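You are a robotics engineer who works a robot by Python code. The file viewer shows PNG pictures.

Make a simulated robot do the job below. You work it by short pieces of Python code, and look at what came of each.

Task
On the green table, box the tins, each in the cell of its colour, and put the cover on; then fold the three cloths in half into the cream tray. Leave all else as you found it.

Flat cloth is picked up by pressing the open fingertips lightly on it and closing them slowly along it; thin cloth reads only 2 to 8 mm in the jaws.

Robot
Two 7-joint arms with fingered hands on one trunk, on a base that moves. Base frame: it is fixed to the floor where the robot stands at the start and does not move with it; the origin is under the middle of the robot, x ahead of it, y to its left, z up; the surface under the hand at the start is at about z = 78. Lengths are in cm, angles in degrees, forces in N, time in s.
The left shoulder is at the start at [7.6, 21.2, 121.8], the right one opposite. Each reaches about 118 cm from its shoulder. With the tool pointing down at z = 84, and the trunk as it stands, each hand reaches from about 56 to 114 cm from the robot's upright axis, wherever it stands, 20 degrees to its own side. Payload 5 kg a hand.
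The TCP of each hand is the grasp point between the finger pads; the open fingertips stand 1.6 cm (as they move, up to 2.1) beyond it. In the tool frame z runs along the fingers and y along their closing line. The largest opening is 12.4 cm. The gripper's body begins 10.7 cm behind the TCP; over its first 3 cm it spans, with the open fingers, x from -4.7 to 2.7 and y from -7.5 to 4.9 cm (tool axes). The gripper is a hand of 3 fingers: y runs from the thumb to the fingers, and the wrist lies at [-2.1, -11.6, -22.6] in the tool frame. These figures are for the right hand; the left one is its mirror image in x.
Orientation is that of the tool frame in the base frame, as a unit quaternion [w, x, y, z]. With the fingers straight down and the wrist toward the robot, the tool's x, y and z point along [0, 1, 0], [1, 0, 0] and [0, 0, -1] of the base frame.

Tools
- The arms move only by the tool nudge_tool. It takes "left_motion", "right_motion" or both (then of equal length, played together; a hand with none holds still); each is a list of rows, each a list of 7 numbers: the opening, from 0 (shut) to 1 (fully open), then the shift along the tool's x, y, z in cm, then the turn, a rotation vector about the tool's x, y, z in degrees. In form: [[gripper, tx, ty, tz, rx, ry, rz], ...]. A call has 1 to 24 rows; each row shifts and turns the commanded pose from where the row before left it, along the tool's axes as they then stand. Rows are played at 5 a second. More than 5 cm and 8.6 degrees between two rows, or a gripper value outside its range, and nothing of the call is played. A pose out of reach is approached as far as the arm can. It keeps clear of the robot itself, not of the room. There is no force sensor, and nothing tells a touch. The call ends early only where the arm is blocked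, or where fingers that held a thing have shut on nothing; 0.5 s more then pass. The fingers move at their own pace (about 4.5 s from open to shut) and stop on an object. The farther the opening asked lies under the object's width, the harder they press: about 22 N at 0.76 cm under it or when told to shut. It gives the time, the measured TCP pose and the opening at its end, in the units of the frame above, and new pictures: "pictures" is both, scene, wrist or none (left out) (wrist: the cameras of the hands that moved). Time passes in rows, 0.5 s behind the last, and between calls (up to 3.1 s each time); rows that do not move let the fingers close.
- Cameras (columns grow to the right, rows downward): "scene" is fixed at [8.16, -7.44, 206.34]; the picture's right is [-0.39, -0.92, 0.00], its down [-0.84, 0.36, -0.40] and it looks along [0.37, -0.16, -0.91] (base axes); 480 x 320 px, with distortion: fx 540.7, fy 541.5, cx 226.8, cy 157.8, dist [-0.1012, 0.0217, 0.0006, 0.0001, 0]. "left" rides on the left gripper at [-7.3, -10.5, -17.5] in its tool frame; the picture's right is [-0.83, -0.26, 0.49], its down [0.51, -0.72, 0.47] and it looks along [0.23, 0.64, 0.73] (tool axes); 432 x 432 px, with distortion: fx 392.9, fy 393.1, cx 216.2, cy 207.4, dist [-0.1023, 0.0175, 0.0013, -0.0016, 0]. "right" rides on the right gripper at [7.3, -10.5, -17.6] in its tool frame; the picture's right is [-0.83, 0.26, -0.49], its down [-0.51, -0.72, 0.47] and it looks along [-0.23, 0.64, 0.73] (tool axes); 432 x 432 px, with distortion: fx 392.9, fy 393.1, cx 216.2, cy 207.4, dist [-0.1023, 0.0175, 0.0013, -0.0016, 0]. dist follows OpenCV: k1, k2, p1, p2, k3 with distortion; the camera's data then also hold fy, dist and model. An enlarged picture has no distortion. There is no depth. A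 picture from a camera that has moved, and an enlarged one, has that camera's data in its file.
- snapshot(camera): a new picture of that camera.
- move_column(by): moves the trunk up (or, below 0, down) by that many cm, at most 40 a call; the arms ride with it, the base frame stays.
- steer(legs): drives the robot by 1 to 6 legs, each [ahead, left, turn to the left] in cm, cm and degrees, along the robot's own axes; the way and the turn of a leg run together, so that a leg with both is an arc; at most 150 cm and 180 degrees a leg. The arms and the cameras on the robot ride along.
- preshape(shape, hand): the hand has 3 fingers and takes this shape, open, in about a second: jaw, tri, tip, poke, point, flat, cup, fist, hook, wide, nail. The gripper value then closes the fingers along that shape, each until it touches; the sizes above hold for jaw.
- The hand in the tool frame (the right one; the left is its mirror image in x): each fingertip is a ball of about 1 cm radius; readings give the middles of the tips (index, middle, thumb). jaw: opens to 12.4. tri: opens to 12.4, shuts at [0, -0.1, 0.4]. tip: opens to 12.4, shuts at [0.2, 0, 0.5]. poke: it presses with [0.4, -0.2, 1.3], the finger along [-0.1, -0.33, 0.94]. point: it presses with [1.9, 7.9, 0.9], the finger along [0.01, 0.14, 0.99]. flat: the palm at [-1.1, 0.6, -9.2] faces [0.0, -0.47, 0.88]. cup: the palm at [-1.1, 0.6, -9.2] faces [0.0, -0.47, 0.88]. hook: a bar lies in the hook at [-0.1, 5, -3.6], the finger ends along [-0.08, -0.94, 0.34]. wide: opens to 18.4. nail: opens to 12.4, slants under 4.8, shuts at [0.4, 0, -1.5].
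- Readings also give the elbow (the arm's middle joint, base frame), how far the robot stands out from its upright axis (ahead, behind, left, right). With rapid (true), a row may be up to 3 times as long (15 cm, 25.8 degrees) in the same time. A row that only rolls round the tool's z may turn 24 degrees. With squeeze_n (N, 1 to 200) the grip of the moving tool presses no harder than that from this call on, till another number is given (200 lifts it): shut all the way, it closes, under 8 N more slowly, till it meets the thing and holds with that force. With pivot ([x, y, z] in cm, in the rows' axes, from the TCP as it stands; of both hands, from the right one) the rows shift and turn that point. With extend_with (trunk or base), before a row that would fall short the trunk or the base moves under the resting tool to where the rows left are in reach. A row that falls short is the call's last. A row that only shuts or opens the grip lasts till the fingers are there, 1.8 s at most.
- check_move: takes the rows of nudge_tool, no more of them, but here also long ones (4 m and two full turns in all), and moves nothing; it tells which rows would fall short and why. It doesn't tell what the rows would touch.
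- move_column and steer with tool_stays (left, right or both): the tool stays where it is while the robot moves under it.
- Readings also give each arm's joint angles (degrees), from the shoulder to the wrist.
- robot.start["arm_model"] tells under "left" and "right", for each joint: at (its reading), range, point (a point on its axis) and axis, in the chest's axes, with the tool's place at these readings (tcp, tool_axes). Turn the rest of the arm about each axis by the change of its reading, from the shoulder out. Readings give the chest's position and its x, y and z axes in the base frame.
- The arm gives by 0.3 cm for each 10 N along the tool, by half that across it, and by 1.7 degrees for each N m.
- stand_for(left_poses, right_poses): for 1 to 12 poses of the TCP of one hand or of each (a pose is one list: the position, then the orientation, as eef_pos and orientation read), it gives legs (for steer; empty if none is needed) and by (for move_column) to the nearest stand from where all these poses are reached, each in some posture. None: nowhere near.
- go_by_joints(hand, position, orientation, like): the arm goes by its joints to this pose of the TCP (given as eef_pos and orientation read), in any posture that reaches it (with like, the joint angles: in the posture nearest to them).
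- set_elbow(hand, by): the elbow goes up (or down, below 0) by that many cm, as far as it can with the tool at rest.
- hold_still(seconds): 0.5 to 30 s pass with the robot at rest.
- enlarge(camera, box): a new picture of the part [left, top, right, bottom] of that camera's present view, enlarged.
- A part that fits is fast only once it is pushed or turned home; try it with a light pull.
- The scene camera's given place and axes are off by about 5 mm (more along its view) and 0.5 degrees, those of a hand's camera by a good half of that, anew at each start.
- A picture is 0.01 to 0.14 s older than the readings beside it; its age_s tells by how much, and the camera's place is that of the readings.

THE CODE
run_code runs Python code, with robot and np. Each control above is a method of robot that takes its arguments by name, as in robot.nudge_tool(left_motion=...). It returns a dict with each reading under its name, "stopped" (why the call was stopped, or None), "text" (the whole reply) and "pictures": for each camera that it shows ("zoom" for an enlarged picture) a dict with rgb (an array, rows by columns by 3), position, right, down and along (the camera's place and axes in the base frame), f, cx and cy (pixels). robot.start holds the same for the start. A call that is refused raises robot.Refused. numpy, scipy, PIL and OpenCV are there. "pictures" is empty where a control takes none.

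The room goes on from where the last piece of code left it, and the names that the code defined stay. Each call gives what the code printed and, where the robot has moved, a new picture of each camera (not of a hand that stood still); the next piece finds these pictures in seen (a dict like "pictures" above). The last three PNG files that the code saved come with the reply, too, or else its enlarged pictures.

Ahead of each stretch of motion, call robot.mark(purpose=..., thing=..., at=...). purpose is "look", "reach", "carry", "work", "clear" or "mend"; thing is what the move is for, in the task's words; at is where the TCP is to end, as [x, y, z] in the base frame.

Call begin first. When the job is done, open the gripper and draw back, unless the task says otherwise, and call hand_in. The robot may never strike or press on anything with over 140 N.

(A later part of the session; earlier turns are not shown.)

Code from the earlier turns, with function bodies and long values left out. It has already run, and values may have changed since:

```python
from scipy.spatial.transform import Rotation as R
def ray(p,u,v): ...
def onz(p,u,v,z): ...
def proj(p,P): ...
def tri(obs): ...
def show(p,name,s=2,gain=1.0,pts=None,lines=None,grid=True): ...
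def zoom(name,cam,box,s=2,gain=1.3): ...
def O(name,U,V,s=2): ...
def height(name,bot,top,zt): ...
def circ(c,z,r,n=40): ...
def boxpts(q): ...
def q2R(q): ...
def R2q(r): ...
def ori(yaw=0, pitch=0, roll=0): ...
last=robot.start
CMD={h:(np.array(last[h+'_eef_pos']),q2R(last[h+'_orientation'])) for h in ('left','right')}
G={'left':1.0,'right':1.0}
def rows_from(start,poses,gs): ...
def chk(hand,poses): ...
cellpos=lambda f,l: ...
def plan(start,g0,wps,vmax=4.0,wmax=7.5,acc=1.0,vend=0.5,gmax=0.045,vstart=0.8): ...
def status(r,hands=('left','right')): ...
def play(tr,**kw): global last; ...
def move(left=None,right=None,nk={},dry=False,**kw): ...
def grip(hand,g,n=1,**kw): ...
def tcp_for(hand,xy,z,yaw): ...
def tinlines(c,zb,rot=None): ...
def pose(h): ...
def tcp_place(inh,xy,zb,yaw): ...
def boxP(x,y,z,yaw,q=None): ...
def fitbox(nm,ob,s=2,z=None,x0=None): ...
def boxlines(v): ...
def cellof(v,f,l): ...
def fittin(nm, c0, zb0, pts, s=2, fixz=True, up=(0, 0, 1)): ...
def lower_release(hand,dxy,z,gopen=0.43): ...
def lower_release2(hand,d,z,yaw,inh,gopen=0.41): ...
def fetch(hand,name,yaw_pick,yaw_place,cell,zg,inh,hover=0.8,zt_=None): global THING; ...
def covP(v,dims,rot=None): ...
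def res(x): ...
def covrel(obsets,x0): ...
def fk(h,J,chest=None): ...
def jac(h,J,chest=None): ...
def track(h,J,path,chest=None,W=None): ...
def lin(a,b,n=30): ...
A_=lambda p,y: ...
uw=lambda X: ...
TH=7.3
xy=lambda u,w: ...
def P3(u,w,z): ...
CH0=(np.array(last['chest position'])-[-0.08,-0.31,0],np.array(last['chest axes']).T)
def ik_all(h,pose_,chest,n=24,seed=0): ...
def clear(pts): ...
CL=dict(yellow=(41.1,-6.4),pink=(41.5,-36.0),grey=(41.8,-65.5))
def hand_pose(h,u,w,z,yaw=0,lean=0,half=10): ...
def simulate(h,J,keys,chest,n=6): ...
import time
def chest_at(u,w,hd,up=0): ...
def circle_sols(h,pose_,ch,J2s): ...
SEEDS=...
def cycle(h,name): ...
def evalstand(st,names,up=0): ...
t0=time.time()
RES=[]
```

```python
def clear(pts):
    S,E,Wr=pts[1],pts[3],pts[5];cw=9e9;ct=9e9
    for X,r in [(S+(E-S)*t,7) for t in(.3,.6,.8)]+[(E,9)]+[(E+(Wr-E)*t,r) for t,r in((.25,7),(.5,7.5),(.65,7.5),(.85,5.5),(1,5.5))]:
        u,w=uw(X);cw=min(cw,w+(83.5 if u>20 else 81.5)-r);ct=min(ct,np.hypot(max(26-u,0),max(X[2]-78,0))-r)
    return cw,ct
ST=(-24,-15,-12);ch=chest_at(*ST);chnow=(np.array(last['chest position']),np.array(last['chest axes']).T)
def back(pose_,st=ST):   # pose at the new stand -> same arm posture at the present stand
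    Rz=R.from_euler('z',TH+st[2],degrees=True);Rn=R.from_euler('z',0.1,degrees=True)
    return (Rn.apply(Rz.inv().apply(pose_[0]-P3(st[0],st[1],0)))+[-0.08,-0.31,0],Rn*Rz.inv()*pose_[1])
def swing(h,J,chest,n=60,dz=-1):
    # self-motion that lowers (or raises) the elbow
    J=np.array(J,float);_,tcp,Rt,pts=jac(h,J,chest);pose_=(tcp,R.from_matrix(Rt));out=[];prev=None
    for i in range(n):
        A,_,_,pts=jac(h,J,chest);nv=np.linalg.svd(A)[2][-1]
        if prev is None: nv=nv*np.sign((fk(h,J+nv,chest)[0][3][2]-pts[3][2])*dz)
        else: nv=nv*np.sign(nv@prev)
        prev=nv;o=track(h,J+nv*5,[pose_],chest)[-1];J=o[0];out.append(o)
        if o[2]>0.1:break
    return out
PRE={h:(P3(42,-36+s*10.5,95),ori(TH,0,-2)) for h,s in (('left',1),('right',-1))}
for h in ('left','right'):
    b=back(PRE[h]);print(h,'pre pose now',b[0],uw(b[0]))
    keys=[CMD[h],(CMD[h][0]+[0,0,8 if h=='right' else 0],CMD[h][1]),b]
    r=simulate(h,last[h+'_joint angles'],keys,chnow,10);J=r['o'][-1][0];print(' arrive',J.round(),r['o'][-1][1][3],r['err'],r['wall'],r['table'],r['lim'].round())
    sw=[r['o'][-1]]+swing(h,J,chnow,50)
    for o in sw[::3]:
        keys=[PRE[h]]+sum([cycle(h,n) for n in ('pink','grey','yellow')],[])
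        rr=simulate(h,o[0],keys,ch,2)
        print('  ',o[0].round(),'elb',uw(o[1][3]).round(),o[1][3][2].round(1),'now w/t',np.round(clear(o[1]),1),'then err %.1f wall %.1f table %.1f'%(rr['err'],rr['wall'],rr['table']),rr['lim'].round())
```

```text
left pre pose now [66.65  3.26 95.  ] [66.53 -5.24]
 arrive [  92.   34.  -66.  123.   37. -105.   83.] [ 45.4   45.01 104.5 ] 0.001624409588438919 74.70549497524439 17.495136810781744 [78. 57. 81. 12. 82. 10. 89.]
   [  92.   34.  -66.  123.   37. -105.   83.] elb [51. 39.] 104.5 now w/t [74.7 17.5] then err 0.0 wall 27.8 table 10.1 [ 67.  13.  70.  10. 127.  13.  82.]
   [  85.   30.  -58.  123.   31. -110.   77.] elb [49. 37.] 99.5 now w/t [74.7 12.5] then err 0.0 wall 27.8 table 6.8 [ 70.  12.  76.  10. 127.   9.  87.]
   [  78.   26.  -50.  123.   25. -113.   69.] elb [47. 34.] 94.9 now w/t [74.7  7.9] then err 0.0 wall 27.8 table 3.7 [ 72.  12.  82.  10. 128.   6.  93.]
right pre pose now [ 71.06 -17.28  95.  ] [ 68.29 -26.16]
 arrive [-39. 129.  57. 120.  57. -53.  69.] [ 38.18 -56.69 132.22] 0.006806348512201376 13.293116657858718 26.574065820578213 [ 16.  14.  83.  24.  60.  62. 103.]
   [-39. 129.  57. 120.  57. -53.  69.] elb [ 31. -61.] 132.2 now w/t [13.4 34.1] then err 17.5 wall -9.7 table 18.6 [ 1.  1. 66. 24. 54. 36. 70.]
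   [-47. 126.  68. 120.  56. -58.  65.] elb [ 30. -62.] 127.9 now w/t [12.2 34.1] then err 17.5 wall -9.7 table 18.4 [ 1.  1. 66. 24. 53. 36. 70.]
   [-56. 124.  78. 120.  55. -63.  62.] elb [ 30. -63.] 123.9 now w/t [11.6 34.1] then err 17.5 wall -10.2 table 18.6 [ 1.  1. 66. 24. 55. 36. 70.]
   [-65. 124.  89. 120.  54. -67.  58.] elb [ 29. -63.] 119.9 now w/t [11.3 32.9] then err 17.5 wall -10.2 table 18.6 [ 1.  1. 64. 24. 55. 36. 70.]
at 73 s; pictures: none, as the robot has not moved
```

```python
print('panel top',[(z,uw(onz(*O('rr2',880,115),z))) for z in (80,90,100)])
h='right'
for zz in (95,99):
  PRE={hh:(P3(42,-36+s*10.5,zz),ori(TH,0,-2)) for hh,s in (('left',1),('right',-1))}
  b=back(PRE[h])
  o=track(h,last['right_joint angles'],lin(CMD[h],(CMD[h][0]+[0,0,9],CMD[h][1]),6),chnow)[-1];Ja=o[0]
  for seed in [[50,14,-14,117,15,-100,10],[55,20,-22,117,19,-97,20],[62,28,-35,118,22,-97,35]]:
    s=track(h,seed,[b]*4,chnow)[-1];Jb=s[0]
    keys=[PRE[h]]+sum([cycle(h,n) for n in ('pink','grey','yellow')],[]);rr=simulate(h,Jb,keys,ch,2)
    print(zz,Jb.round(),'elb',uw(s[1][3]).round(),s[1][3][2].round(1),np.round(clear(s[1]),1),'then err %.1f wall %.1f table %.1f'%(rr['err'],rr['wall'],rr['table']),rr['lim'].round())
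  for t in np.linspace(0,1,9):
    pts,_,tcp,Rt=fk(h,Ja+(Jb-Ja)*t,chnow);print('   ',uw(tcp).round(),tcp[2].round(),np.round(clear(pts),1),Rt[:,2])
```

```text
panel top [(80, array([ 14.1 , -82.04])), (90, array([ 13.55, -76.21])), (100, array([ 13.  , -70.38]))]
95 [  59.   15.  -10.  120.   20. -108.    8.] elb [ 30. -37.] 83.7 [37.6 -3.3] then err 0.0 wall 2.2 table 9.4 [ 83.  22. 106.  24. 130.  10. 143.]
95 [  61.   23.  -17.  120.   27. -105.   17.] elb [ 29. -43.] 86.2 [31.6 -0.8] then err 0.0 wall 0.6 table 9.3 [ 82.  28.  99.  24. 124.  11. 134.]
95 [ 66.  34. -27. 120.  35. -98.  28.] elb [ 29. -50.] 91.4 [24.1  4.4] then err 0.0 wall -4.7 table 10.0 [ 80.  35.  90.  24. 116.  13. 123.]
    [ 64. -16.] 96.0 [14.6 34.8] [-0.01 -0.   -1.  ]
    [ 64. -35.] 99.0 [ 9.4 39.1] [ 0.04 -0.19 -0.98]
    [ 60. -49.] 100.0 [ 4.  40.8] [ 0.01 -0.28 -0.96]
    [ 55. -58.] 99.0 [ 2.6 38. ] [-0.05 -0.29 -0.96]
    [ 52. -61.] 94.0 [ 3.1 31.8] [-0.11 -0.23 -0.97]
    [ 52. -58.] 90.0 [ 5.4 24.4] [-0.13 -0.14 -0.98]
    [ 56. -51.] 87.0 [ 9.4 17.2] [-0.13 -0.07 -0.99]
    [ 63. -39.] 89.0 [15.   7.6] [-0.08 -0.03 -1.  ]
    [ 68. -26.] 95.0 [24.1  4.4] [ 0.01 -0.03 -1.  ]
99 [  63.   14.  -10.  120.   21. -113.    9.] elb [ 32. -37.] 85.6 [37.7 -1.4] then err 0.0 wall 2.3 table 9.4 [ 83.  22. 106.  24. 130.   9. 143.]
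99 [  65.   22.  -16.  120.   28. -109.   17.] elb [ 32. -43.] 88.0 [31.8  1. ] then err 0.0 wall 0.6 table 9.3 [ 82.  28.  99.  24. 124.  11. 135.]
99 [  70.   33.  -25.  120.   37. -102.   28.] elb [ 31. -50.] 92.9 [24.5  5.9] then err 0.0 wall -4.6 table 10.0 [ 80.  35.  90.  24. 117.  13. 124.]
    [ 64. -16.] 96.0 [14.6 34.8] [-0.01 -0.   -1.  ]
    [ 64. -35.] 99.0 [ 9.3 39.6] [ 0.04 -0.19 -0.98]
    [ 60. -49.] 101.0 [ 4.  41.8] [ 0.01 -0.28 -0.96]
    [ 55. -58.] 100.0 [ 2.6 38.8] [-0.05 -0.28 -0.96]
    [ 52. -61.] 96.0 [ 3.2 32.5] [-0.11 -0.22 -0.97]
    [ 52. -58.] 92.0 [ 5.5 25.2] [-0.13 -0.13 -0.98]
    [ 57. -50.] 90.0 [ 9.5 16.8] [-0.13 -0.05 -0.99]
    [ 63. -39.] 92.0 [15.2  7.2] [-0.08 -0.02 -1.  ]
    [ 68. -26.] 99.0 [24.5  5.9] [ 0.01 -0.03 -1.  ]
at 73 s; pictures: none, as the robot has not moved
```

```python
p=CMD['right'][0]
robot.mark(purpose='work',thing='cover',at=list(p-[0,0,0.25]))
play({'right':([(p-[0,0,0.25],CMD['right'][1])],[G['right']])})
robot.mark(purpose='clear',thing='cover',at=list(P3(62,-24,97)))
grip('right',0.34)
zoom('Lw','left',[130,0,350,190],s=2,gain=2.4)
p=CMD['right'][0]
move(right=[dict(p=p+[0,0,6],rad=2.5),dict(p=P3(62,-26,97),r=ori(20))],
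     left=[dict(p=P3(63,6,93),r=ori(TH),g=0.34)])
zoom('box2','scene',[80,110,200,210],gain=1.6)
```

```text
t 73.2 stopped: None
right [65.49 -7.92 86.76] err [0.01 0.04 0.31] [ 0.06 -0.16  0.11] gap 2.06 tips [[0.93, 1.64, 0.35], [-1.61, 1.9, 0.56], [-0.04, -2.19, 0.3]] elbow [42.2, -54.1, 126.57] J [-50.6, 132.9, 60.3, 111.7, 98.4, -30.8, -14.2]
t 74.6 stopped: None
right [65.44 -7.98 86.41] err [-0.04 -0.02 -0.04] [-0.03 -0.03  0.11] gap 4.32 tips [[0.79, 3.02, 0.57], [-1.5, 3.06, 0.5], [-0.03, -3.2, 0.29]] elbow [42.19, -54.1, 126.4] J [-50.8, 132.9, 60.1, 111.7, 98.2, -30.6, -14.2]
rows 12
t 77.5 stopped: None
left [61.63 13.97 92.98] err [-0.1   0.01 -0.02] [-0.16 -0.01 -0.01] gap 4.41 tips [[-0.76, 3.1, 0.33], [1.61, 3.05, 0.46], [-0.03, -3.18, 0.39]] elbow [36.59, 55.71, 105.31] J [86.3, 49.9, -62.8, 133.3, 38.6, -97.8, 76.5]
right [ 64.78 -17.88  96.96] err [-0.02  0.03 -0.04] [0.16 0.03 0.11] gap 4.35 tips [[0.79, 3.02, 0.57], [-1.5, 3.06, 0.5], [-0.03, -3.2, 0.29]] elbow [33.0, -60.8, 131.29] J [-36.6, 120.7, 57.9, 127.6, 60.7, -50.7, 60.1]
at 77 s; pictures: scene, right, left, Lw.png, box2.png
```

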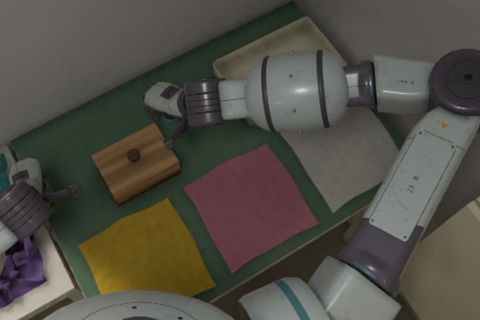

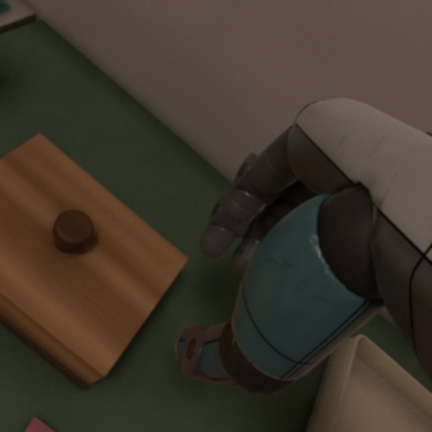

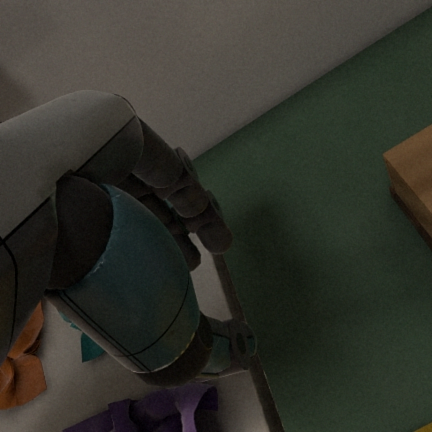

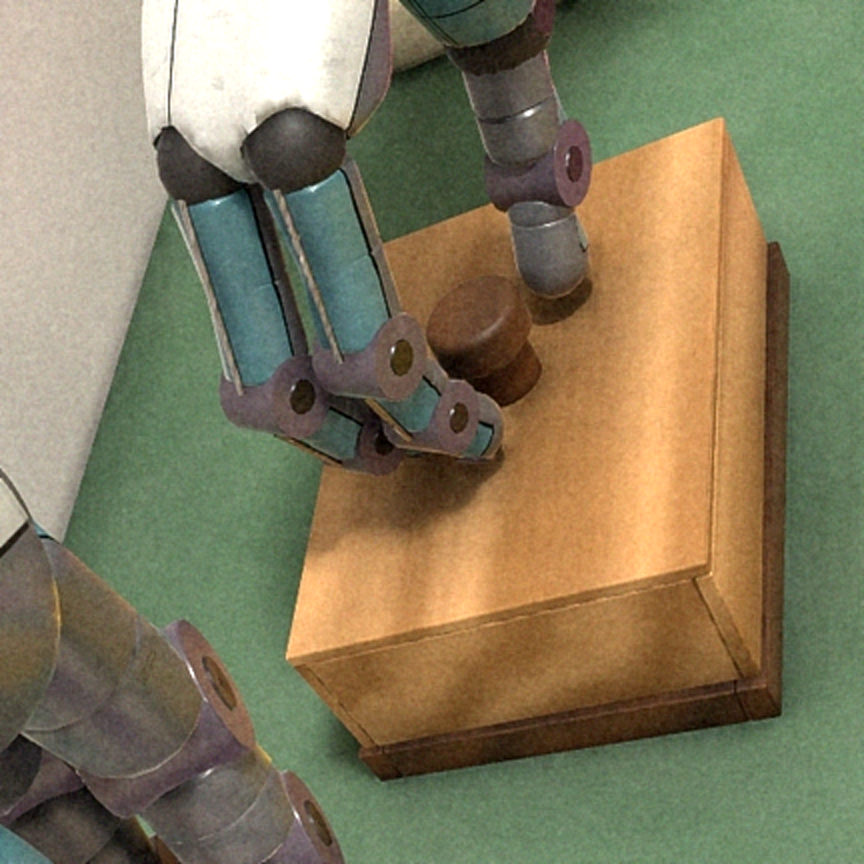

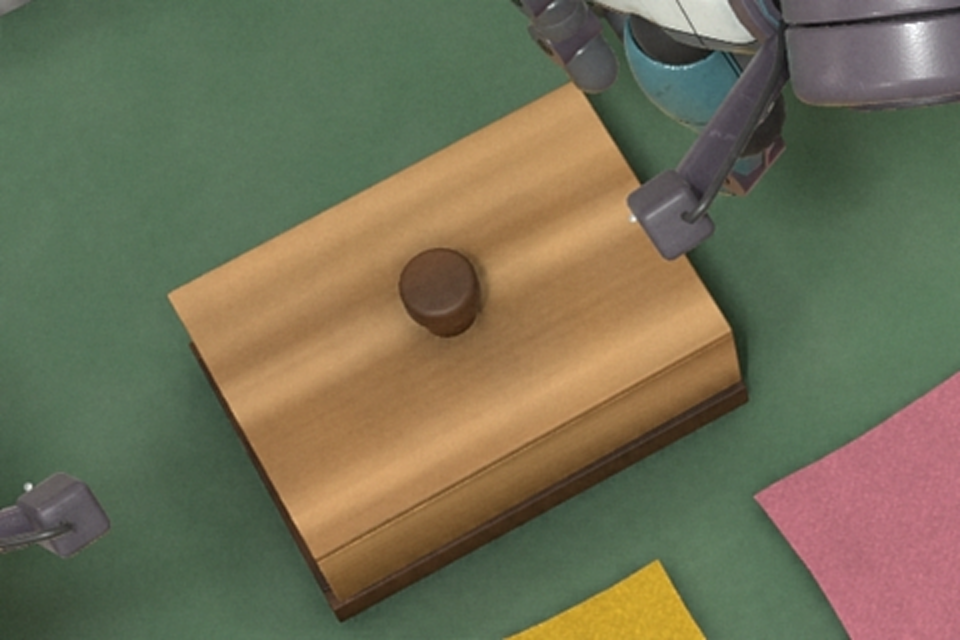

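```python
def resync(r):
    global last
    last=r
    for h in ('left','right'): CMD[h]=(np.array(r[h+'_eef_pos']),q2R(r[h+'_orientation']))
def chest(): return (np.array(last['chest position']),np.array(last['chest axes']).T)
robot.mark(purpose='reach',thing='yellow cloth',at=list(P3(41,-16.4,80)))
r=robot.steer(legs=[[-23,1.5,0]]);resync(r);print(r['text'])
zoom('cl_y','scene',[60,180,240,320])
```

```text
t: 82.6
left_eef_pos: [57.09, 14.37, 92.91]
left_orientation: [0.001, 0.661, 0.751, -0.001]
left_finger_gap: 4.41
left_shape: jaw
left_fingertips: [[-0.76, 3.1, 0.33], [1.61, 3.05, 0.46], [-0.03, -3.18, 0.39]]
left_joint angles: [86.3, 49.8, -62.8, 133.2, 38.5, -97.8, 76.4]
left_elbow: [31.9, 56.08, 105.3]
right_eef_pos: [60.25, -17.38, 96.94]
right_orientation: [-0.001, 0.572, 0.82, 0.001]
right_finger_gap: 4.35
right_shape: jaw
right_fingertips: [[0.79, 3.02, 0.57], [-1.5, 3.06, 0.5], [-0.03, -3.2, 0.29]]
right_joint angles: [-36.6, 120.8, 57.9, 127.6, 60.7, -50.6, 60.2]
right_elbow: [28.6, -60.29, 131.31]
trunk travel left (down, up): [-41.3, 15.1]
robot x, y, heading: [-4.86, 0.43, 0.3]
stands out: [73.0, 27.0, 65.0, 69.0]
chest position: [1.31, 0.32, 122.76]
chest axes: [[0.876, 0.0013, -0.4823], [-0.0014, 1.0, 0.0001], [0.4823, 0.0006, 0.876]]
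stopped in leg 1: the robot was blocked; the commanded pose is now the measured one
at 83 s; pictures: scene, right, left, cl_y.png
```

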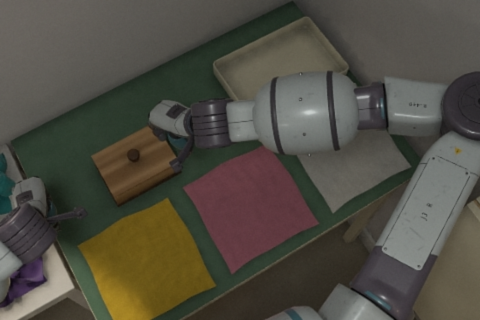

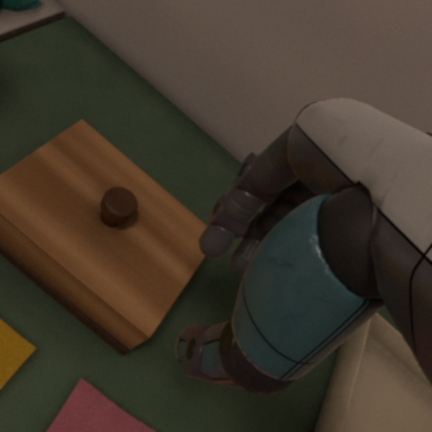

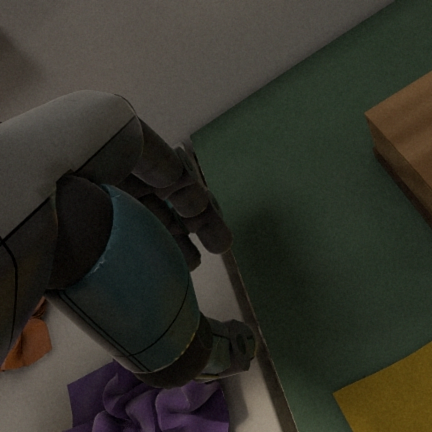

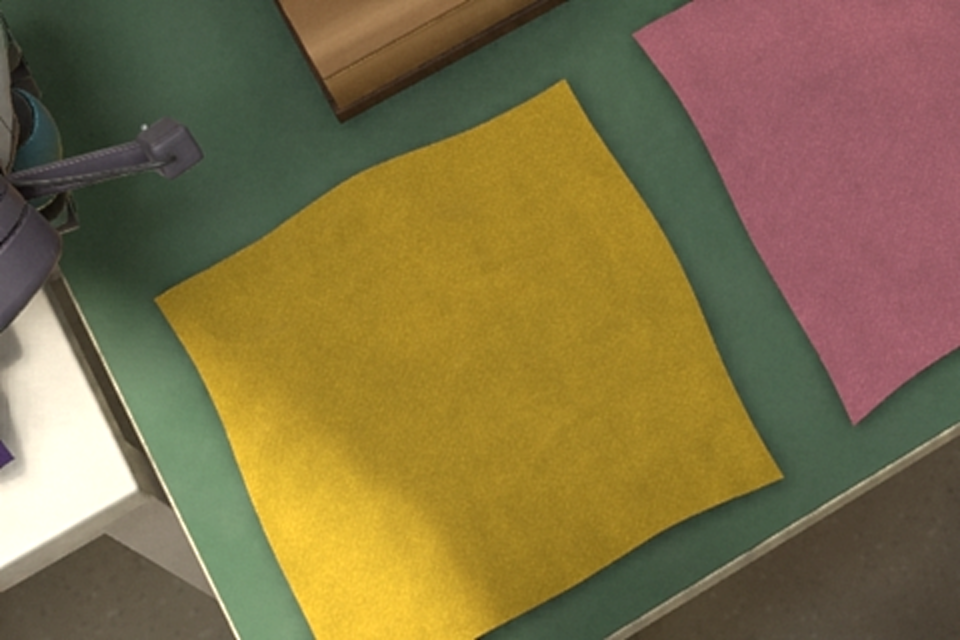

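```python
def PQ(p,r): return [float(x) for x in p]+[float(x) for x in R2q(r)]
for name in ('yellow','pink','grey'):
    u,w=CL[name]
    Ls=[PQ(P3(u,w+10,z),ori(TH)) for z in (79.5,92)];Rs=[PQ(P3(u,w-10,z),ori(TH)) for z in (79.5,92)]
    print(name,robot.stand_for(left_poses=Ls,right_poses=Rs)['text'])
    Ls+=[PQ(P3(74.5,-52.5,82),ori(TH,10))];Rs+=[PQ(P3(74.5,-72.5,82),ori(TH,10))]
    print(name,'+tray',robot.stand_for(left_poses=Ls,right_poses=Rs)['text'])
print(chk('left',[(P3(41,3.6,79.5),ori(TH))])['text'])
print(chk('right',[(P3(41,-16.4,79.5),ori(TH))])['text'])
zoom('floor','scene',[160,240,400,320],gain=2)
```

```text
yellow legs: []
by: 10.0
yellow +tray legs: [[7.5, -37.5, 0.0]]
by: 10.0
pink legs: []
by: 0.0
pink +tray legs: [[0.0, -7.5, 0.0], [0.0, 0.0, -15.0]]
by: -30.0
grey legs: [[0.0, -15.0, 0.0]]
by: 10.0
grey +tray legs: [[15.0, -15.0, 0.0]]
by: 0.0
left hand would fall short: row 1 (row 1: joint 4 at its end (1 is at the shoulder); short by 5.3 cm and 0.0 degrees; the last pose is in reach with the trunk moved by 5.0 cm; with extend_with the robot looks for a place from which the rows are in reach)
left fingertips at the last pose, as now bent (base frame): [[43.3, 8.4, 79.1], [43.0, 10.8, 79.1], [37.0, 8.4, 79.2]]
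right hand would fall short: row 1 (row 1: joint 4 at its end (1 is at the shoulder); short by 1.1 cm and 1.0 degrees; the last pose is in reach with the trunk moved by 5.0 cm; with extend_with the robot looks for a place from which the rows are in reach)
right fingertips at the last pose, as now bent (base frame): [[45.6, -9.9, 79.0], [45.9, -12.2, 79.0], [39.5, -11.5, 79.2]]
at 83 s; pictures: scene, floor.png
```

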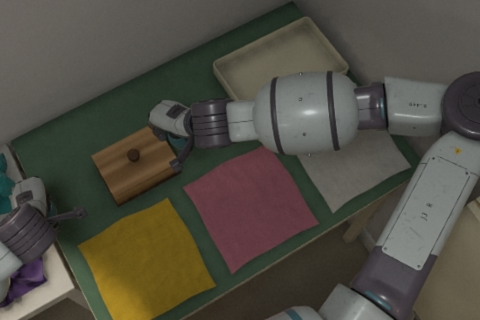

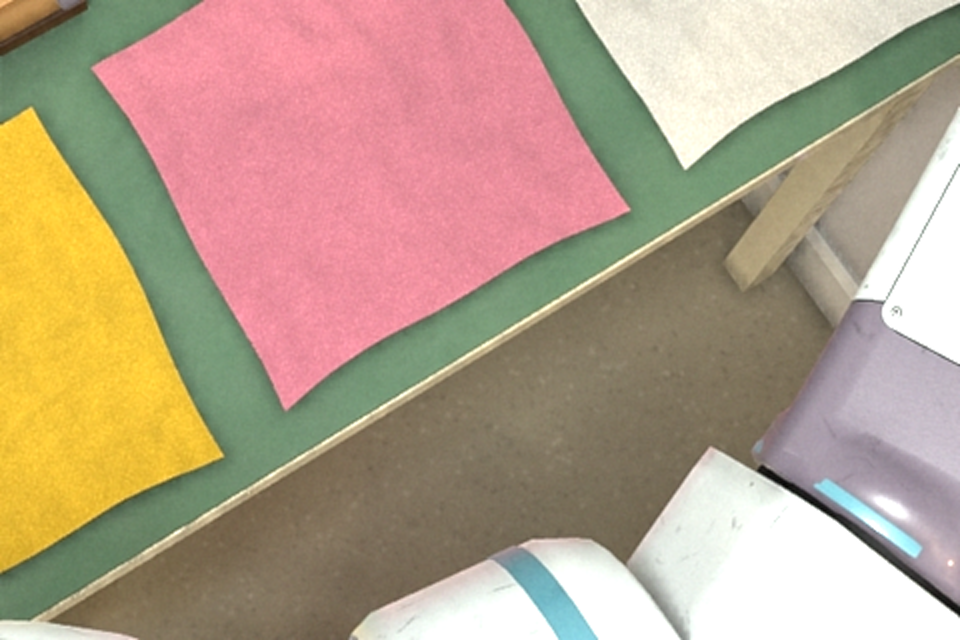

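```python
robot.mark(purpose='reach',thing='yellow cloth',at=list(P3(41,-16.4,80)))
r=robot.move_column(by=12,tool_stays='left');resync(r);print(r['text'])
```

```text
t: 85.1
left_eef_pos: [57.02, 14.35, 92.78]
left_orientation: [0.0, 0.661, 0.751, -0.001]
left_finger_gap: 4.41
left_shape: jaw
left_fingertips: [[-0.76, 3.1, 0.33], [1.61, 3.05, 0.46], [-0.03, -3.18, 0.39]]
left_joint angles: [68.4, 48.8, -74.8, 121.6, 28.3, -83.0, 78.4]
left_elbow: [26.61, 55.3, 115.9]
right_eef_pos: [60.24, -17.42, 108.83]
right_orientation: [-0.001, 0.571, 0.821, 0.002]
right_finger_gap: 4.35
right_shape: jaw
right_fingertips: [[0.79, 3.02, 0.57], [-1.5, 3.06, 0.5], [-0.03, -3.2, 0.29]]
right_joint angles: [-36.4, 134.9, 34.5, 120.7, 61.0, -32.7, 69.4]
right_elbow: [27.42, -53.3, 155.1]
trunk travel left (down, up): [-53.3, 3.1]
robot x, y, heading: [-4.86, 0.43, 0.3]
stands out: [73.0, 26.0, 63.0, 63.0]
chest position: [-3.53, 0.31, 135.41]
chest axes: [[0.9708, 0.0015, -0.2399], [-0.0015, 1.0, 0.0001], [0.2399, 0.0002, 0.9708]]
at 85 s; pictures: scene, right
```

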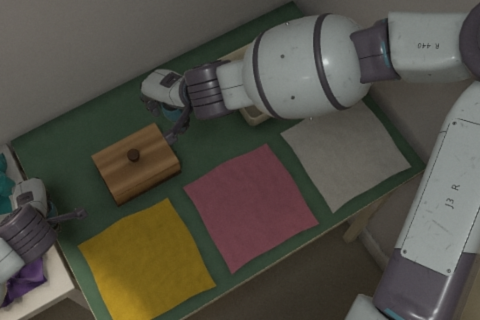

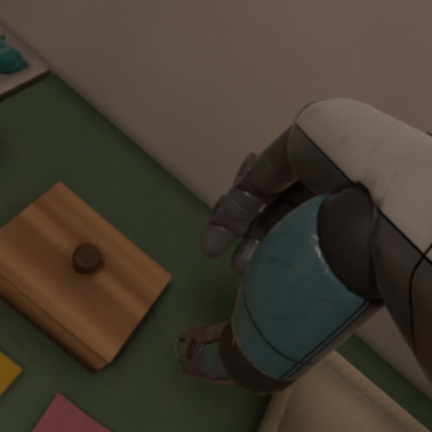

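```python
CH0=(np.array([1.33,-0.12,135.41]),R.from_euler('y',13.88,degrees=True).as_matrix())
SEEDS=[[20,10,-21,110,3,-85,20],[30,20,-30,110,10,-85,30],[35,31,-38,110,18,-85,39],[50,40,-60,110,25,-80,55],[68,48,-75,115,28,-83,75],[75,70,-70,110,45,-70,65],[15,25,-5,110,15,-85,10]]
def cycle(h,name):
    u,w=CL[name];s=1 if h=='left' else -1
    ln=-8 if name=='grey' else -2
    hp=lambda u,w,z,pt,ln:(P3(u,w+s*10,z),ori(TH,pt,ln))
    k=[hp(u,w,86,0,ln),hp(u,w,79.5,0,ln)]
    k+=[hp(u+1,w,91,0,ln)]
    if name=='yellow': k+=[hp(48,-35,95,5,-2)]
    return k+[hp(54,-62.5,95,10,-5),hp(66,-62.5,90,10,-5),hp(74.5,-62.5,82,10,-5),hp(73,-62.5,90,10,-5)]
for names in (['yellow','pink','grey'],['pink','grey']):
  t0=time.time();RES=[]
  for u in (-4,-1):
    for w in (-6,-10,-14,-18,-22):
      for hd in (-7,-14,-21):
        sc,b=evalstand((u,w,hd),names);RES.append((sc,u,w,hd,b))
  RES.sort(key=lambda x:-x[0]);print(names,time.time()-t0,len(RES))
  for x in RES[:6]: print(x)
```

```text
['yellow', 'pink', 'grey'] 11.412187814712524 30
(-0.6, -4, -22, -7, {'left': (-0.6, [-11.0, 28.0, 6.0, 139.0, 17.0, -77.0, 25.0], 27.8, 5.3, [53.0, 9.0, 94.0, 2.0, 137.0, 13.0, 113.0]), 'right': (-0.5, [13.0, -0.0, -44.0, 124.0, -24.0, -93.0, 28.0], -0.5, 11.9, [65.0, 20.0, 103.0, 7.0, 128.0, 15.0, 140.0])})
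(-1.0, -4, -10, -7, {'left': (-1.0, [10.0, 46.0, -31.0, 140.0, 6.0, -84.0, 59.0], 27.8, 5.0, [72.0, 2.0, 82.0, 1.0, 144.0, 7.0, 97.0]), 'right': (2.0, [10.0, 8.0, -32.0, 132.0, -13.0, -91.0, 23.0], 2.0, 13.7, [65.0, 29.0, 114.0, 8.0, 115.0, 17.0, 147.0])})
(-1.0, -4, -18, -7, {'left': (-1.0, [-8.0, 26.0, 0.0, 140.0, 11.0, -80.0, 27.0], 27.8, 5.8, [55.0, 4.0, 95.0, 1.0, 134.0, 12.0, 113.0]), 'right': (0.6, [12.0, 3.0, -41.0, 127.0, -21.0, -93.0, 27.0], 0.6, 12.8, [65.0, 23.0, 106.0, 8.0, 124.0, 16.0, 142.0])})
(-15.3, -4, -14, -7, {'left': (-15.3, [-2.0, 38.0, -14.0, 140.0, 8.0, -81.0, 45.0], 27.8, 5.1, [61.0, 6.0, 87.0, 1.0, 140.0, 9.0, 104.0]), 'right': (1.3, [11.0, 5.0, -37.0, 130.0, -17.0, -92.0, 25.0], 1.3, 13.4, [65.0, 26.0, 110.0, 8.0, 119.0, 16.0, 144.0])})
(-25.7, -4, -22, -14, {'left': (-25.7, [-18.0, 24.0, 15.0, 141.0, 17.0, -75.0, 25.0], 27.8, 4.3, [46.0, 12.0, 99.0, 1.0, 136.0, 12.0, 112.0]), 'right': (1.1, [13.0, -3.0, -49.0, 122.0, -23.0, -92.0, 26.0], 1.1, 12.2, [72.0, 17.0, 98.0, 10.0, 131.0, 17.0, 143.0])})
(-30.5, -4, -6, -14, {'left': (-30.5, [-0.0, 34.0, -20.0, 142.0, -1.0, -88.0, 51.0], 27.8, 4.1, [62.0, 1.0, 92.0, 1.0, 137.0, 7.0, 100.0]), 'right': (3.5, [11.0, 8.0, -33.0, 130.0, -8.0, -89.0, 18.0], 3.5, 14.0, [72.0, 29.0, 114.0, 11.0, 115.0, 18.0, 139.0])})
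['pink', 'grey'] 8.912696838378906 30
(2.1, -4, -10, -7, {'left': (2.1, [63.0, 21.0, -89.0, 122.0, 13.0, -103.0, 98.0], 27.8, 16.3, [92.0, 7.0, 55.0, 20.0, 147.0, 9.0, 71.0]), 'right': (2.2, [2.0, 27.0, 2.0, 130.0, 23.0, -79.0, 9.0], 2.2, 15.3, [65.0, 49.0, 126.0, 11.0, 116.0, 29.0, 150.0])})
(2.1, -4, -14, -14, {'left': (2.7, [61.0, 32.0, -87.0, 128.0, 12.0, -103.0, 101.0], 27.8, 15.8, [93.0, 23.0, 57.0, 13.0, 147.0, 8.0, 68.0]), 'right': (2.1, [10.0, 22.0, -9.0, 129.0, 17.0, -82.0, 8.0], 2.1, 14.7, [72.0, 44.0, 137.0, 12.0, 122.0, 26.0, 151.0])})
(2.1, -4, -14, -21, {'left': (2.1, [60.0, 38.0, -86.0, 131.0, 13.0, -104.0, 106.0], 27.8, 16.1, [93.0, 29.0, 58.0, 10.0, 146.0, 7.0, 64.0]), 'right': (2.8, [15.0, 20.0, -16.0, 126.0, 16.0, -83.0, 5.0], 2.8, 15.0, [78.0, 38.0, 130.0, 15.0, 125.0, 25.0, 148.0])})
(2.0, -4, -10, -14, {'left': (2.0, [63.0, 27.0, -88.0, 125.0, 13.0, -104.0, 102.0], 27.8, 16.8, [92.0, 17.0, 56.0, 17.0, 146.0, 7.0, 68.0]), 'right': (2.9, [9.0, 25.0, -5.0, 127.0, 22.0, -81.0, 6.0], 2.9, 15.5, [72.0, 46.0, 136.0, 14.0, 119.0, 28.0, 146.0])})
(1.7, -4, -18, -21, {'left': (1.7, [5.0, 7.0, -25.0, 134.0, -23.0, -95.0, 40.0], 27.8, 6.1, [67.0, 7.0, 108.0, 6.0, 130.0, 13.0, 114.0]), 'right': (2.0, [15.0, 17.0, -19.0, 127.0, 12.0, -84.0, 7.0], 2.0, 14.7, [77.0, 36.0, 127.0, 14.0, 128.0, 23.0, 152.0])})
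(1.6, -4, -6, -14, {'left': (1.6, [64.0, 22.0, -88.0, 120.0, 15.0, -105.0, 103.0], 27.8, 16.9, [91.0, 10.0, 55.0, 21.0, 145.0, 6.0, 68.0]), 'right': (3.5, [9.0, 27.0, -2.0, 125.0, 26.0, -79.0, 3.0], 3.5, 15.8, [72.0, 47.0, 136.0, 16.0, 115.0, 30.0, 141.0])})
at 85 s; pictures: none, as the robot has not moved
```

```python
ST=(-3,-9.5,-13);ch2=chest_at(*ST);ch1=chest()
def fwd(pose_,st=ST):
    x,y,hd=last['robot x, y, heading'];Rz=R.from_euler('z',TH+st[2],degrees=True);Rn=R.from_euler('z',hd,degrees=True)
    return (Rz.apply(Rn.inv().apply(pose_[0]-[x,y,0]))+P3(st[0],st[1],0),Rz*Rn.inv()*pose_[1])
for h,s in (('left',1),('right',-1)):
    u,w=CL['yellow'];k1=[(P3(u,w+s*10,z),ori(TH)) for z in (88,79.5)]+[(P3(u+1.5,w+s*10,93),ori(TH))]
    if h=='left': Js=[track(h,last['left_joint angles'],lin(CMD[h],k1[0],8),ch1)[-1][0]]
    else: Js=[o[0] for o in circle_sols(h,k1[0],ch1,SEEDS)]
    for J in Js:
        r1=simulate(h,J,k1,ch1,3);f=fwd(k1[-1])
        k2=[f]+cycle(h,'yellow')[3:]+cycle(h,'pink')+cycle(h,'grey');r2=simulate(h,r1['o'][-1][0],k2,ch2,3)
        E=fk(h,J,ch1)[0][3]
        print(h,J.round(),uw(E).round(),E[2].round(),'1: %.1f %.1f %.1f'%(r1['err'],r1['wall'],r1['table']),r1['lim'].round(),'2: %.1f %.1f %.1f'%(r2['err'],r2['wall'],r2['table']),r2['lim'].round(),uw(f[0]).round())
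Cy=np.array([onz(*O('cl_y',*u),78.1) for u in [(155,299),(565,80),(783,478)]]);print([uw(c) for c in Cy])
print([uw(onz(*O('cl_y',*u),78.1)) for u in [(360,173),(672,250),(600,570),(245,475),(478,638),(315,638)]])
```

```text
left [ 58.  46. -83. 137.  12. -96.  91.] [30. 50.] 110.0 1: 0.0 83.7 18.4 [108.  68.  60.   5. 145.  16.  79.] 2: 0.0 27.8 14.8 [ 94.  15.  59.   8. 146.   5.  70.] [ 44. -12.]
right [  9.  17. -19. 135.   3. -89.  19.] [ -6. -33.] 89.0 1: 0.0 39.5 14.6 [ 70.  38. 127.   7. 159.  18. 152.] 2: 0.0 2.9 15.3 [ 70.  42. 134.   8. 117.  21. 146.] [ 42. -32.]
right [ 15.  29. -28. 135.   7. -88.  34.] [ -3. -42.] 92.0 1: 0.0 30.0 15.0 [ 76.  50. 117.   7. 153.  20. 138.] 2: 0.0 -0.7 17.2 [ 71.  54. 123.   8. 110.  24. 143.] [ 42. -32.]
right [ 22.  39. -38. 135.  11. -86.  46.] [  1. -49.] 97.0 1: 0.0 23.2 15.8 [ 84.  60. 106.   7. 149.  22. 125.] 2: 0.0 -4.7 18.2 [ 78.  60. 114.   8. 108.  28. 131.] [ 42. -32.]
right [ 41.  50. -60. 135.  15. -82.  64.] [  8. -57.] 106.0 1: 0.0 15.5 17.8 [102.  72.  83.   7. 143.  28. 106.] 2: 0.0 -5.9 18.6 [102.  62.  89.   8. 105.  36. 113.] [ 42. -32.]
right [ 59.  54. -81. 135.  17. -79.  77.] [ 13. -60.] 114.0 1: 0.0 12.6 18.6 [106.  75.  63.   7. 141.  33.  93.] 2: 0.0 -6.2 18.6 [ 89.  61.  59.   8.  97.  41. 102.] [ 42. -32.]
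right [ 61.  54. -83. 135.  17. -78.  77.] [ 14. -60.] 114.0 1: 0.0 12.5 18.6 [105.  75.  61.   7. 140.  34.  92.] 2: 0.0 -6.2 18.6 [ 87.  61.  57.   8.  96.  41. 101.] [ 42. -32.]
right [  9.  15. -18. 135.   3. -90.  18.] [ -6. -32.] 88.0 1: 0.0 40.6 14.6 [ 70.  37. 128.   7. 159.  17. 154.] 2: 0.0 3.2 15.1 [ 70.  40. 133.   8. 118.  21. 146.] [ 42. -32.]
[array([54.27,  6.39]), array([ 54.25, -18.54]), array([ 28.95, -18.17])]
[array([55.11, -6.25]), array([ 42.64, -19.03]), array([29.62, -7.69]), array([43.24,  6.11]), array([29.75, -0.72]), array([33.93,  6.46])]
at 85 s; pictures: none, as the robot has not moved
```

```python
pR=P3(41.1,-16.7,91)
robot.mark(purpose='reach',thing='yellow cloth',at=list(P3(41.1,-16.7,79.5)))
try:
    r=robot.go_by_joints(hand='right',position=[float(x) for x in pR],orientation=[float(x) for x in R2q(ori(TH))],like=[10,15,-18,137,3,-92,18]);print(r['text'])
    Lc=CMD['left'];resync(r);CMD['left']=Lc
except robot.Refused as e: print('refused',e)
```

```text
t: 88.6
left_eef_pos: [57.08, 14.39, 92.83]
left_orientation: [0.0, 0.661, 0.751, -0.001]
left_finger_gap: 4.41
left_shape: jaw
left_fingertips: [[-0.76, 3.1, 0.33], [1.61, 3.05, 0.46], [-0.03, -3.18, 0.39]]
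left_joint angles: [68.4, 48.8, -74.8, 121.6, 28.3, -83.0, 78.4]
left_elbow: [26.61, 55.3, 115.9]
right_eef_pos: [49.73, -34.68, 105.26]
right_orientation: [-0.082, 0.654, 0.746, 0.095]
right_finger_gap: 4.35
right_shape: jaw
right_fingertips: [[0.79, 3.02, 0.57], [-1.5, 3.06, 0.5], [-0.03, -3.2, 0.29]]
right_joint angles: [-14.6, 92.5, 14.7, 127.9, 67.4, -38.6, 45.8]
right_elbow: [2.99, -68.61, 135.9]
trunk travel left (down, up): [-53.3, 3.1]
robot x, y, heading: [-4.85, 0.43, 0.3]
stands out: [69.0, 26.0, 63.0, 77.0]
chest position: [-3.51, 0.38, 135.42]
chest axes: [[0.9709, 0.0015, -0.2396], [-0.0017, 1.0, -0.0003], [0.2396, 0.0007, 0.9709]]
stopped (right hand): the arm was blocked; the commanded pose is now the measured one
at 89 s; pictures: scene, right
```

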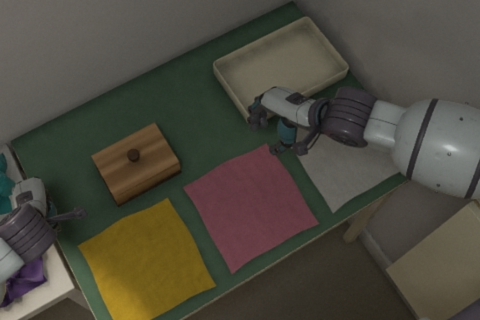

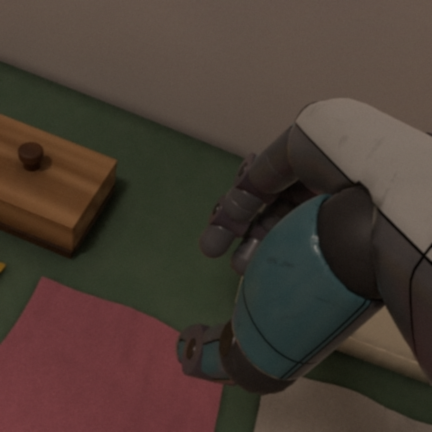

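```python
zoom('rr3','scene',[340,180,480,320],s=2,gain=1.8)
zoom('rr4','scene',[440,180,480,240],s=2,gain=1.8)
zoom('all','scene',[0,0,480,320],s=2,gain=1.6)
pts,_,tcp,Rt=fk('right',last['right_joint angles']);print(pts)
```

```text
[[ -1.55 -12.42 134.94]
 [ -1.53 -20.79 134.95]
 [ -1.21 -35.13 135.5 ]
 [  3.03 -68.54 135.94]
 [ 15.87 -62.52 132.53]
 [ 38.46 -43.8  126.18]
 [ 41.76 -42.29 122.04]]
at 89 s; pictures: rr3.png, rr4.png, all.png
```

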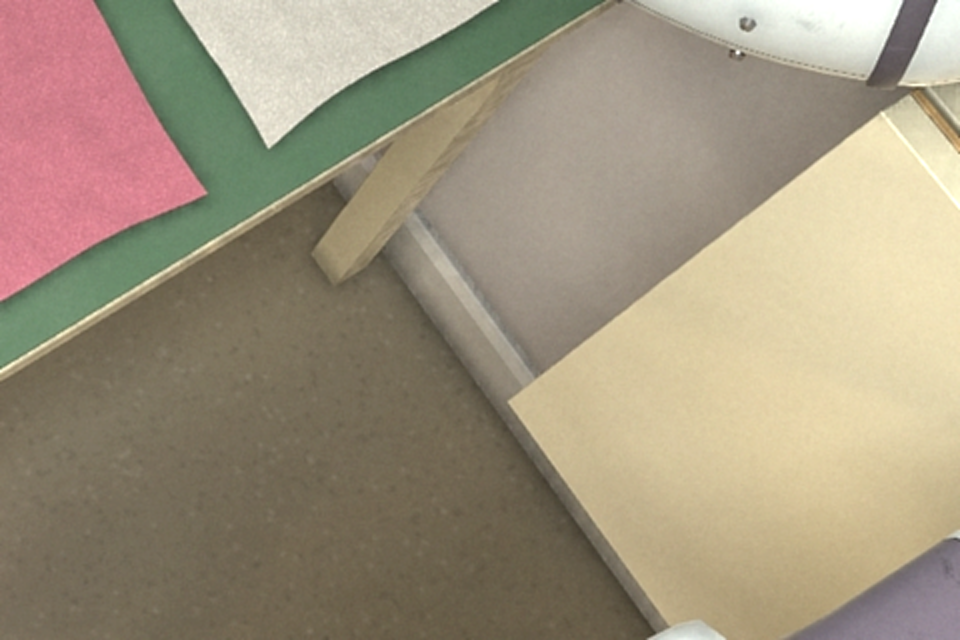

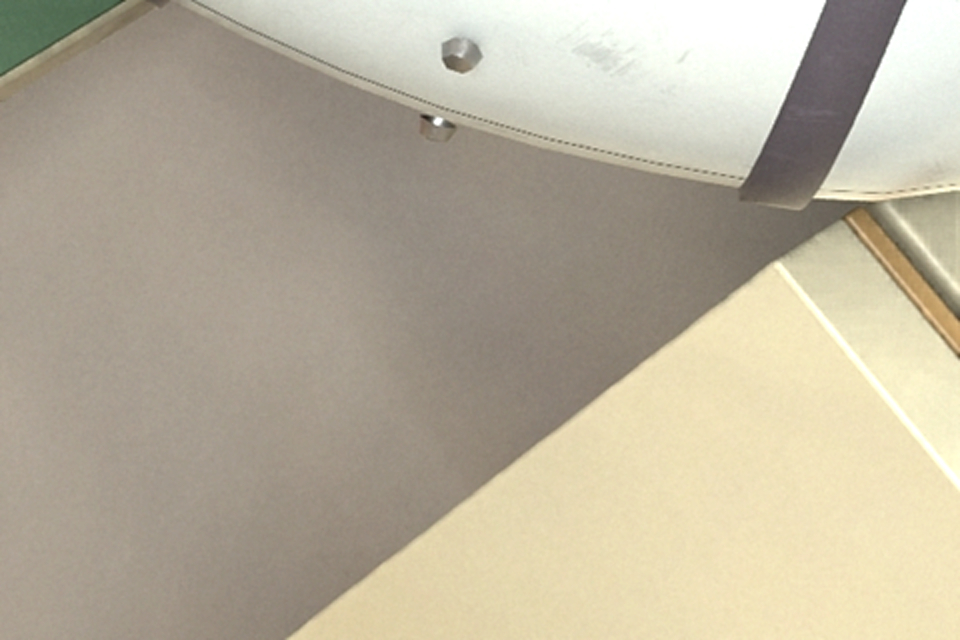

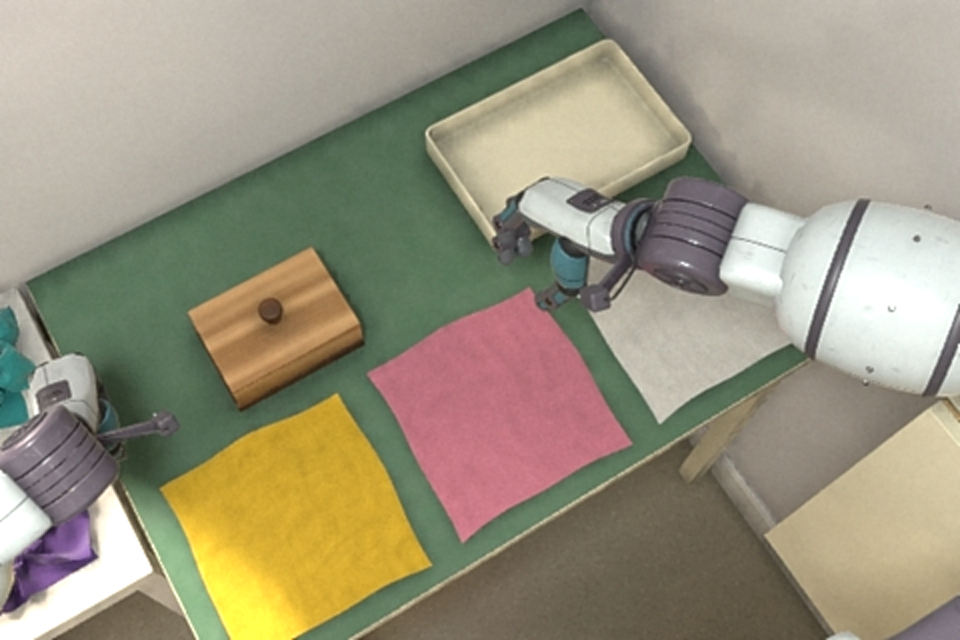

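```python
def clear(pts):
    S,E,Wr=pts[1],pts[3],pts[5];cw=9e9;ct=9e9
    for X,r in [(S+(E-S)*t,7) for t in(.3,.6,.8)]+[(E,9)]+[(E+(Wr-E)*t,r) for t,r in((.25,7),(.5,7.5),(.65,7.5),(.85,5.5),(1,5.5))]:
        u,w=uw(X);cw=min(cw,w+83.5-r,np.hypot(max(u-14,0),max(w+75.5,0))-r);ct=min(ct,np.hypot(max(26-u,0),max(X[2]-78,0))-r)
    return cw,ct
robot.mark(purpose='mend',thing='yellow cloth',at=list(P3(41.1,-16.7,91)))
r=robot.steer(legs=[[0.5,8,0]]);resync(r);print(r['text'])
```

```text
t: 90.5
left_eef_pos: [57.54, 22.46, 92.95]
left_orientation: [0.001, 0.661, 0.751, -0.001]
left_finger_gap: 4.41
left_shape: jaw
left_fingertips: [[-0.76, 3.1, 0.33], [1.61, 3.05, 0.46], [-0.03, -3.18, 0.39]]
left_joint angles: [68.4, 48.8, -74.7, 121.6, 28.3, -83.0, 78.4]
left_elbow: [27.19, 63.31, 115.98]
right_eef_pos: [50.15, -26.59, 105.3]
right_orientation: [-0.081, 0.654, 0.746, 0.095]
right_finger_gap: 4.35
right_shape: jaw
right_fingertips: [[0.79, 3.02, 0.57], [-1.5, 3.06, 0.5], [-0.03, -3.2, 0.29]]
right_joint angles: [-14.6, 92.5, 14.7, 127.9, 67.4, -38.6, 45.8]
right_elbow: [3.49, -60.6, 135.9]
trunk travel left (down, up): [-53.2, 3.1]
robot x, y, heading: [-4.0, 8.07, 0.2]
stands out: [69.0, 26.0, 64.0, 77.0]
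chest position: [-3.08, 8.46, 135.42]
chest axes: [[0.971, 0.0011, -0.2391], [-0.0013, 1.0, -0.0008], [0.2391, 0.0011, 0.971]]
at 91 s; pictures: scene, right, left
```

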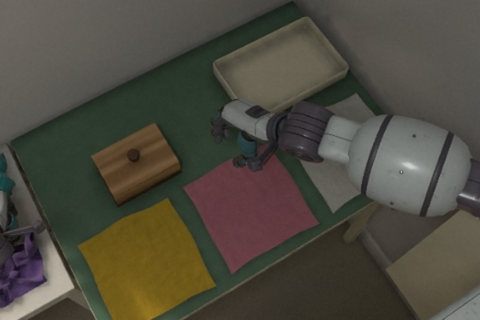

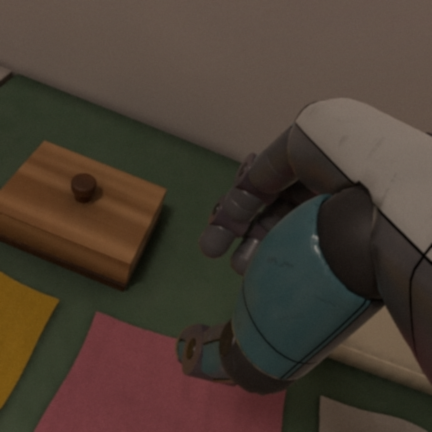

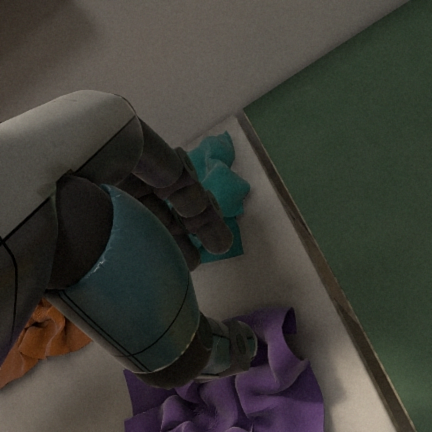

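```python
zoom('rr5','scene',[340,180,480,320],s=2,gain=1.8)
zoom('rr6','scene',[440,180,480,240],s=2,gain=1.8)
for z in (88,100,110,118,125): print(z,[uw(onz(*O('rr2',*u),z)).round(1) for u in [(880,113),(912,93),(960,62),(960,200)]])
for z in (0,10,30,45,63,75): print(z,[uw(onz(*O('rr3',*u),z)).round(1) for u in [(508,402),(660,620)]])
print([uw(onz(*O('rr3',*u),0)).round(1) for u in [(385,250),(490,400),(645,620)]])
```

```text
88 [array([ 13.7, -77.4]), array([ 13.8, -79.6]), array([ 13.8, -82.9]), array([  8.1, -77.9])]
100 [array([ 13.1, -70.4]), array([ 13.1, -72.4]), array([ 13.1, -75.4]), array([  8. , -70.8])]
110 [array([ 12.5, -64.6]), array([ 12.5, -66.4]), array([ 12.6, -69.1]), array([  7.9, -65. ])]
118 [array([ 12.1, -59.9]), array([ 12.1, -61.6]), array([ 12.1, -64.1]), array([  7.8, -60.3])]
125 [array([ 11.7, -55.9]), array([ 11.7, -57.4]), array([ 11.7, -59.6]), array([  7.8, -56.2])]
0 [array([ 14.5, -83.6]), array([ -6.5, -83.6])]
10 [array([ 14.1, -80. ]), array([ -5.8, -79.9])]
30 [array([ 13.4, -72.7]), array([ -4.5, -72.6])]
45 [array([ 12.9, -67.2]), array([ -3.5, -67.2])]
63 [array([ 12.2, -60.7]), array([ -2.3, -60.6])]
75 [array([ 11.8, -56.3]), array([ -1.5, -56.3])]
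[array([ 30.8, -82.4]), array([ 15.4, -82.4]), array([ -5.9, -82.5])]
at 91 s; pictures: rr5.png, rr6.png
```

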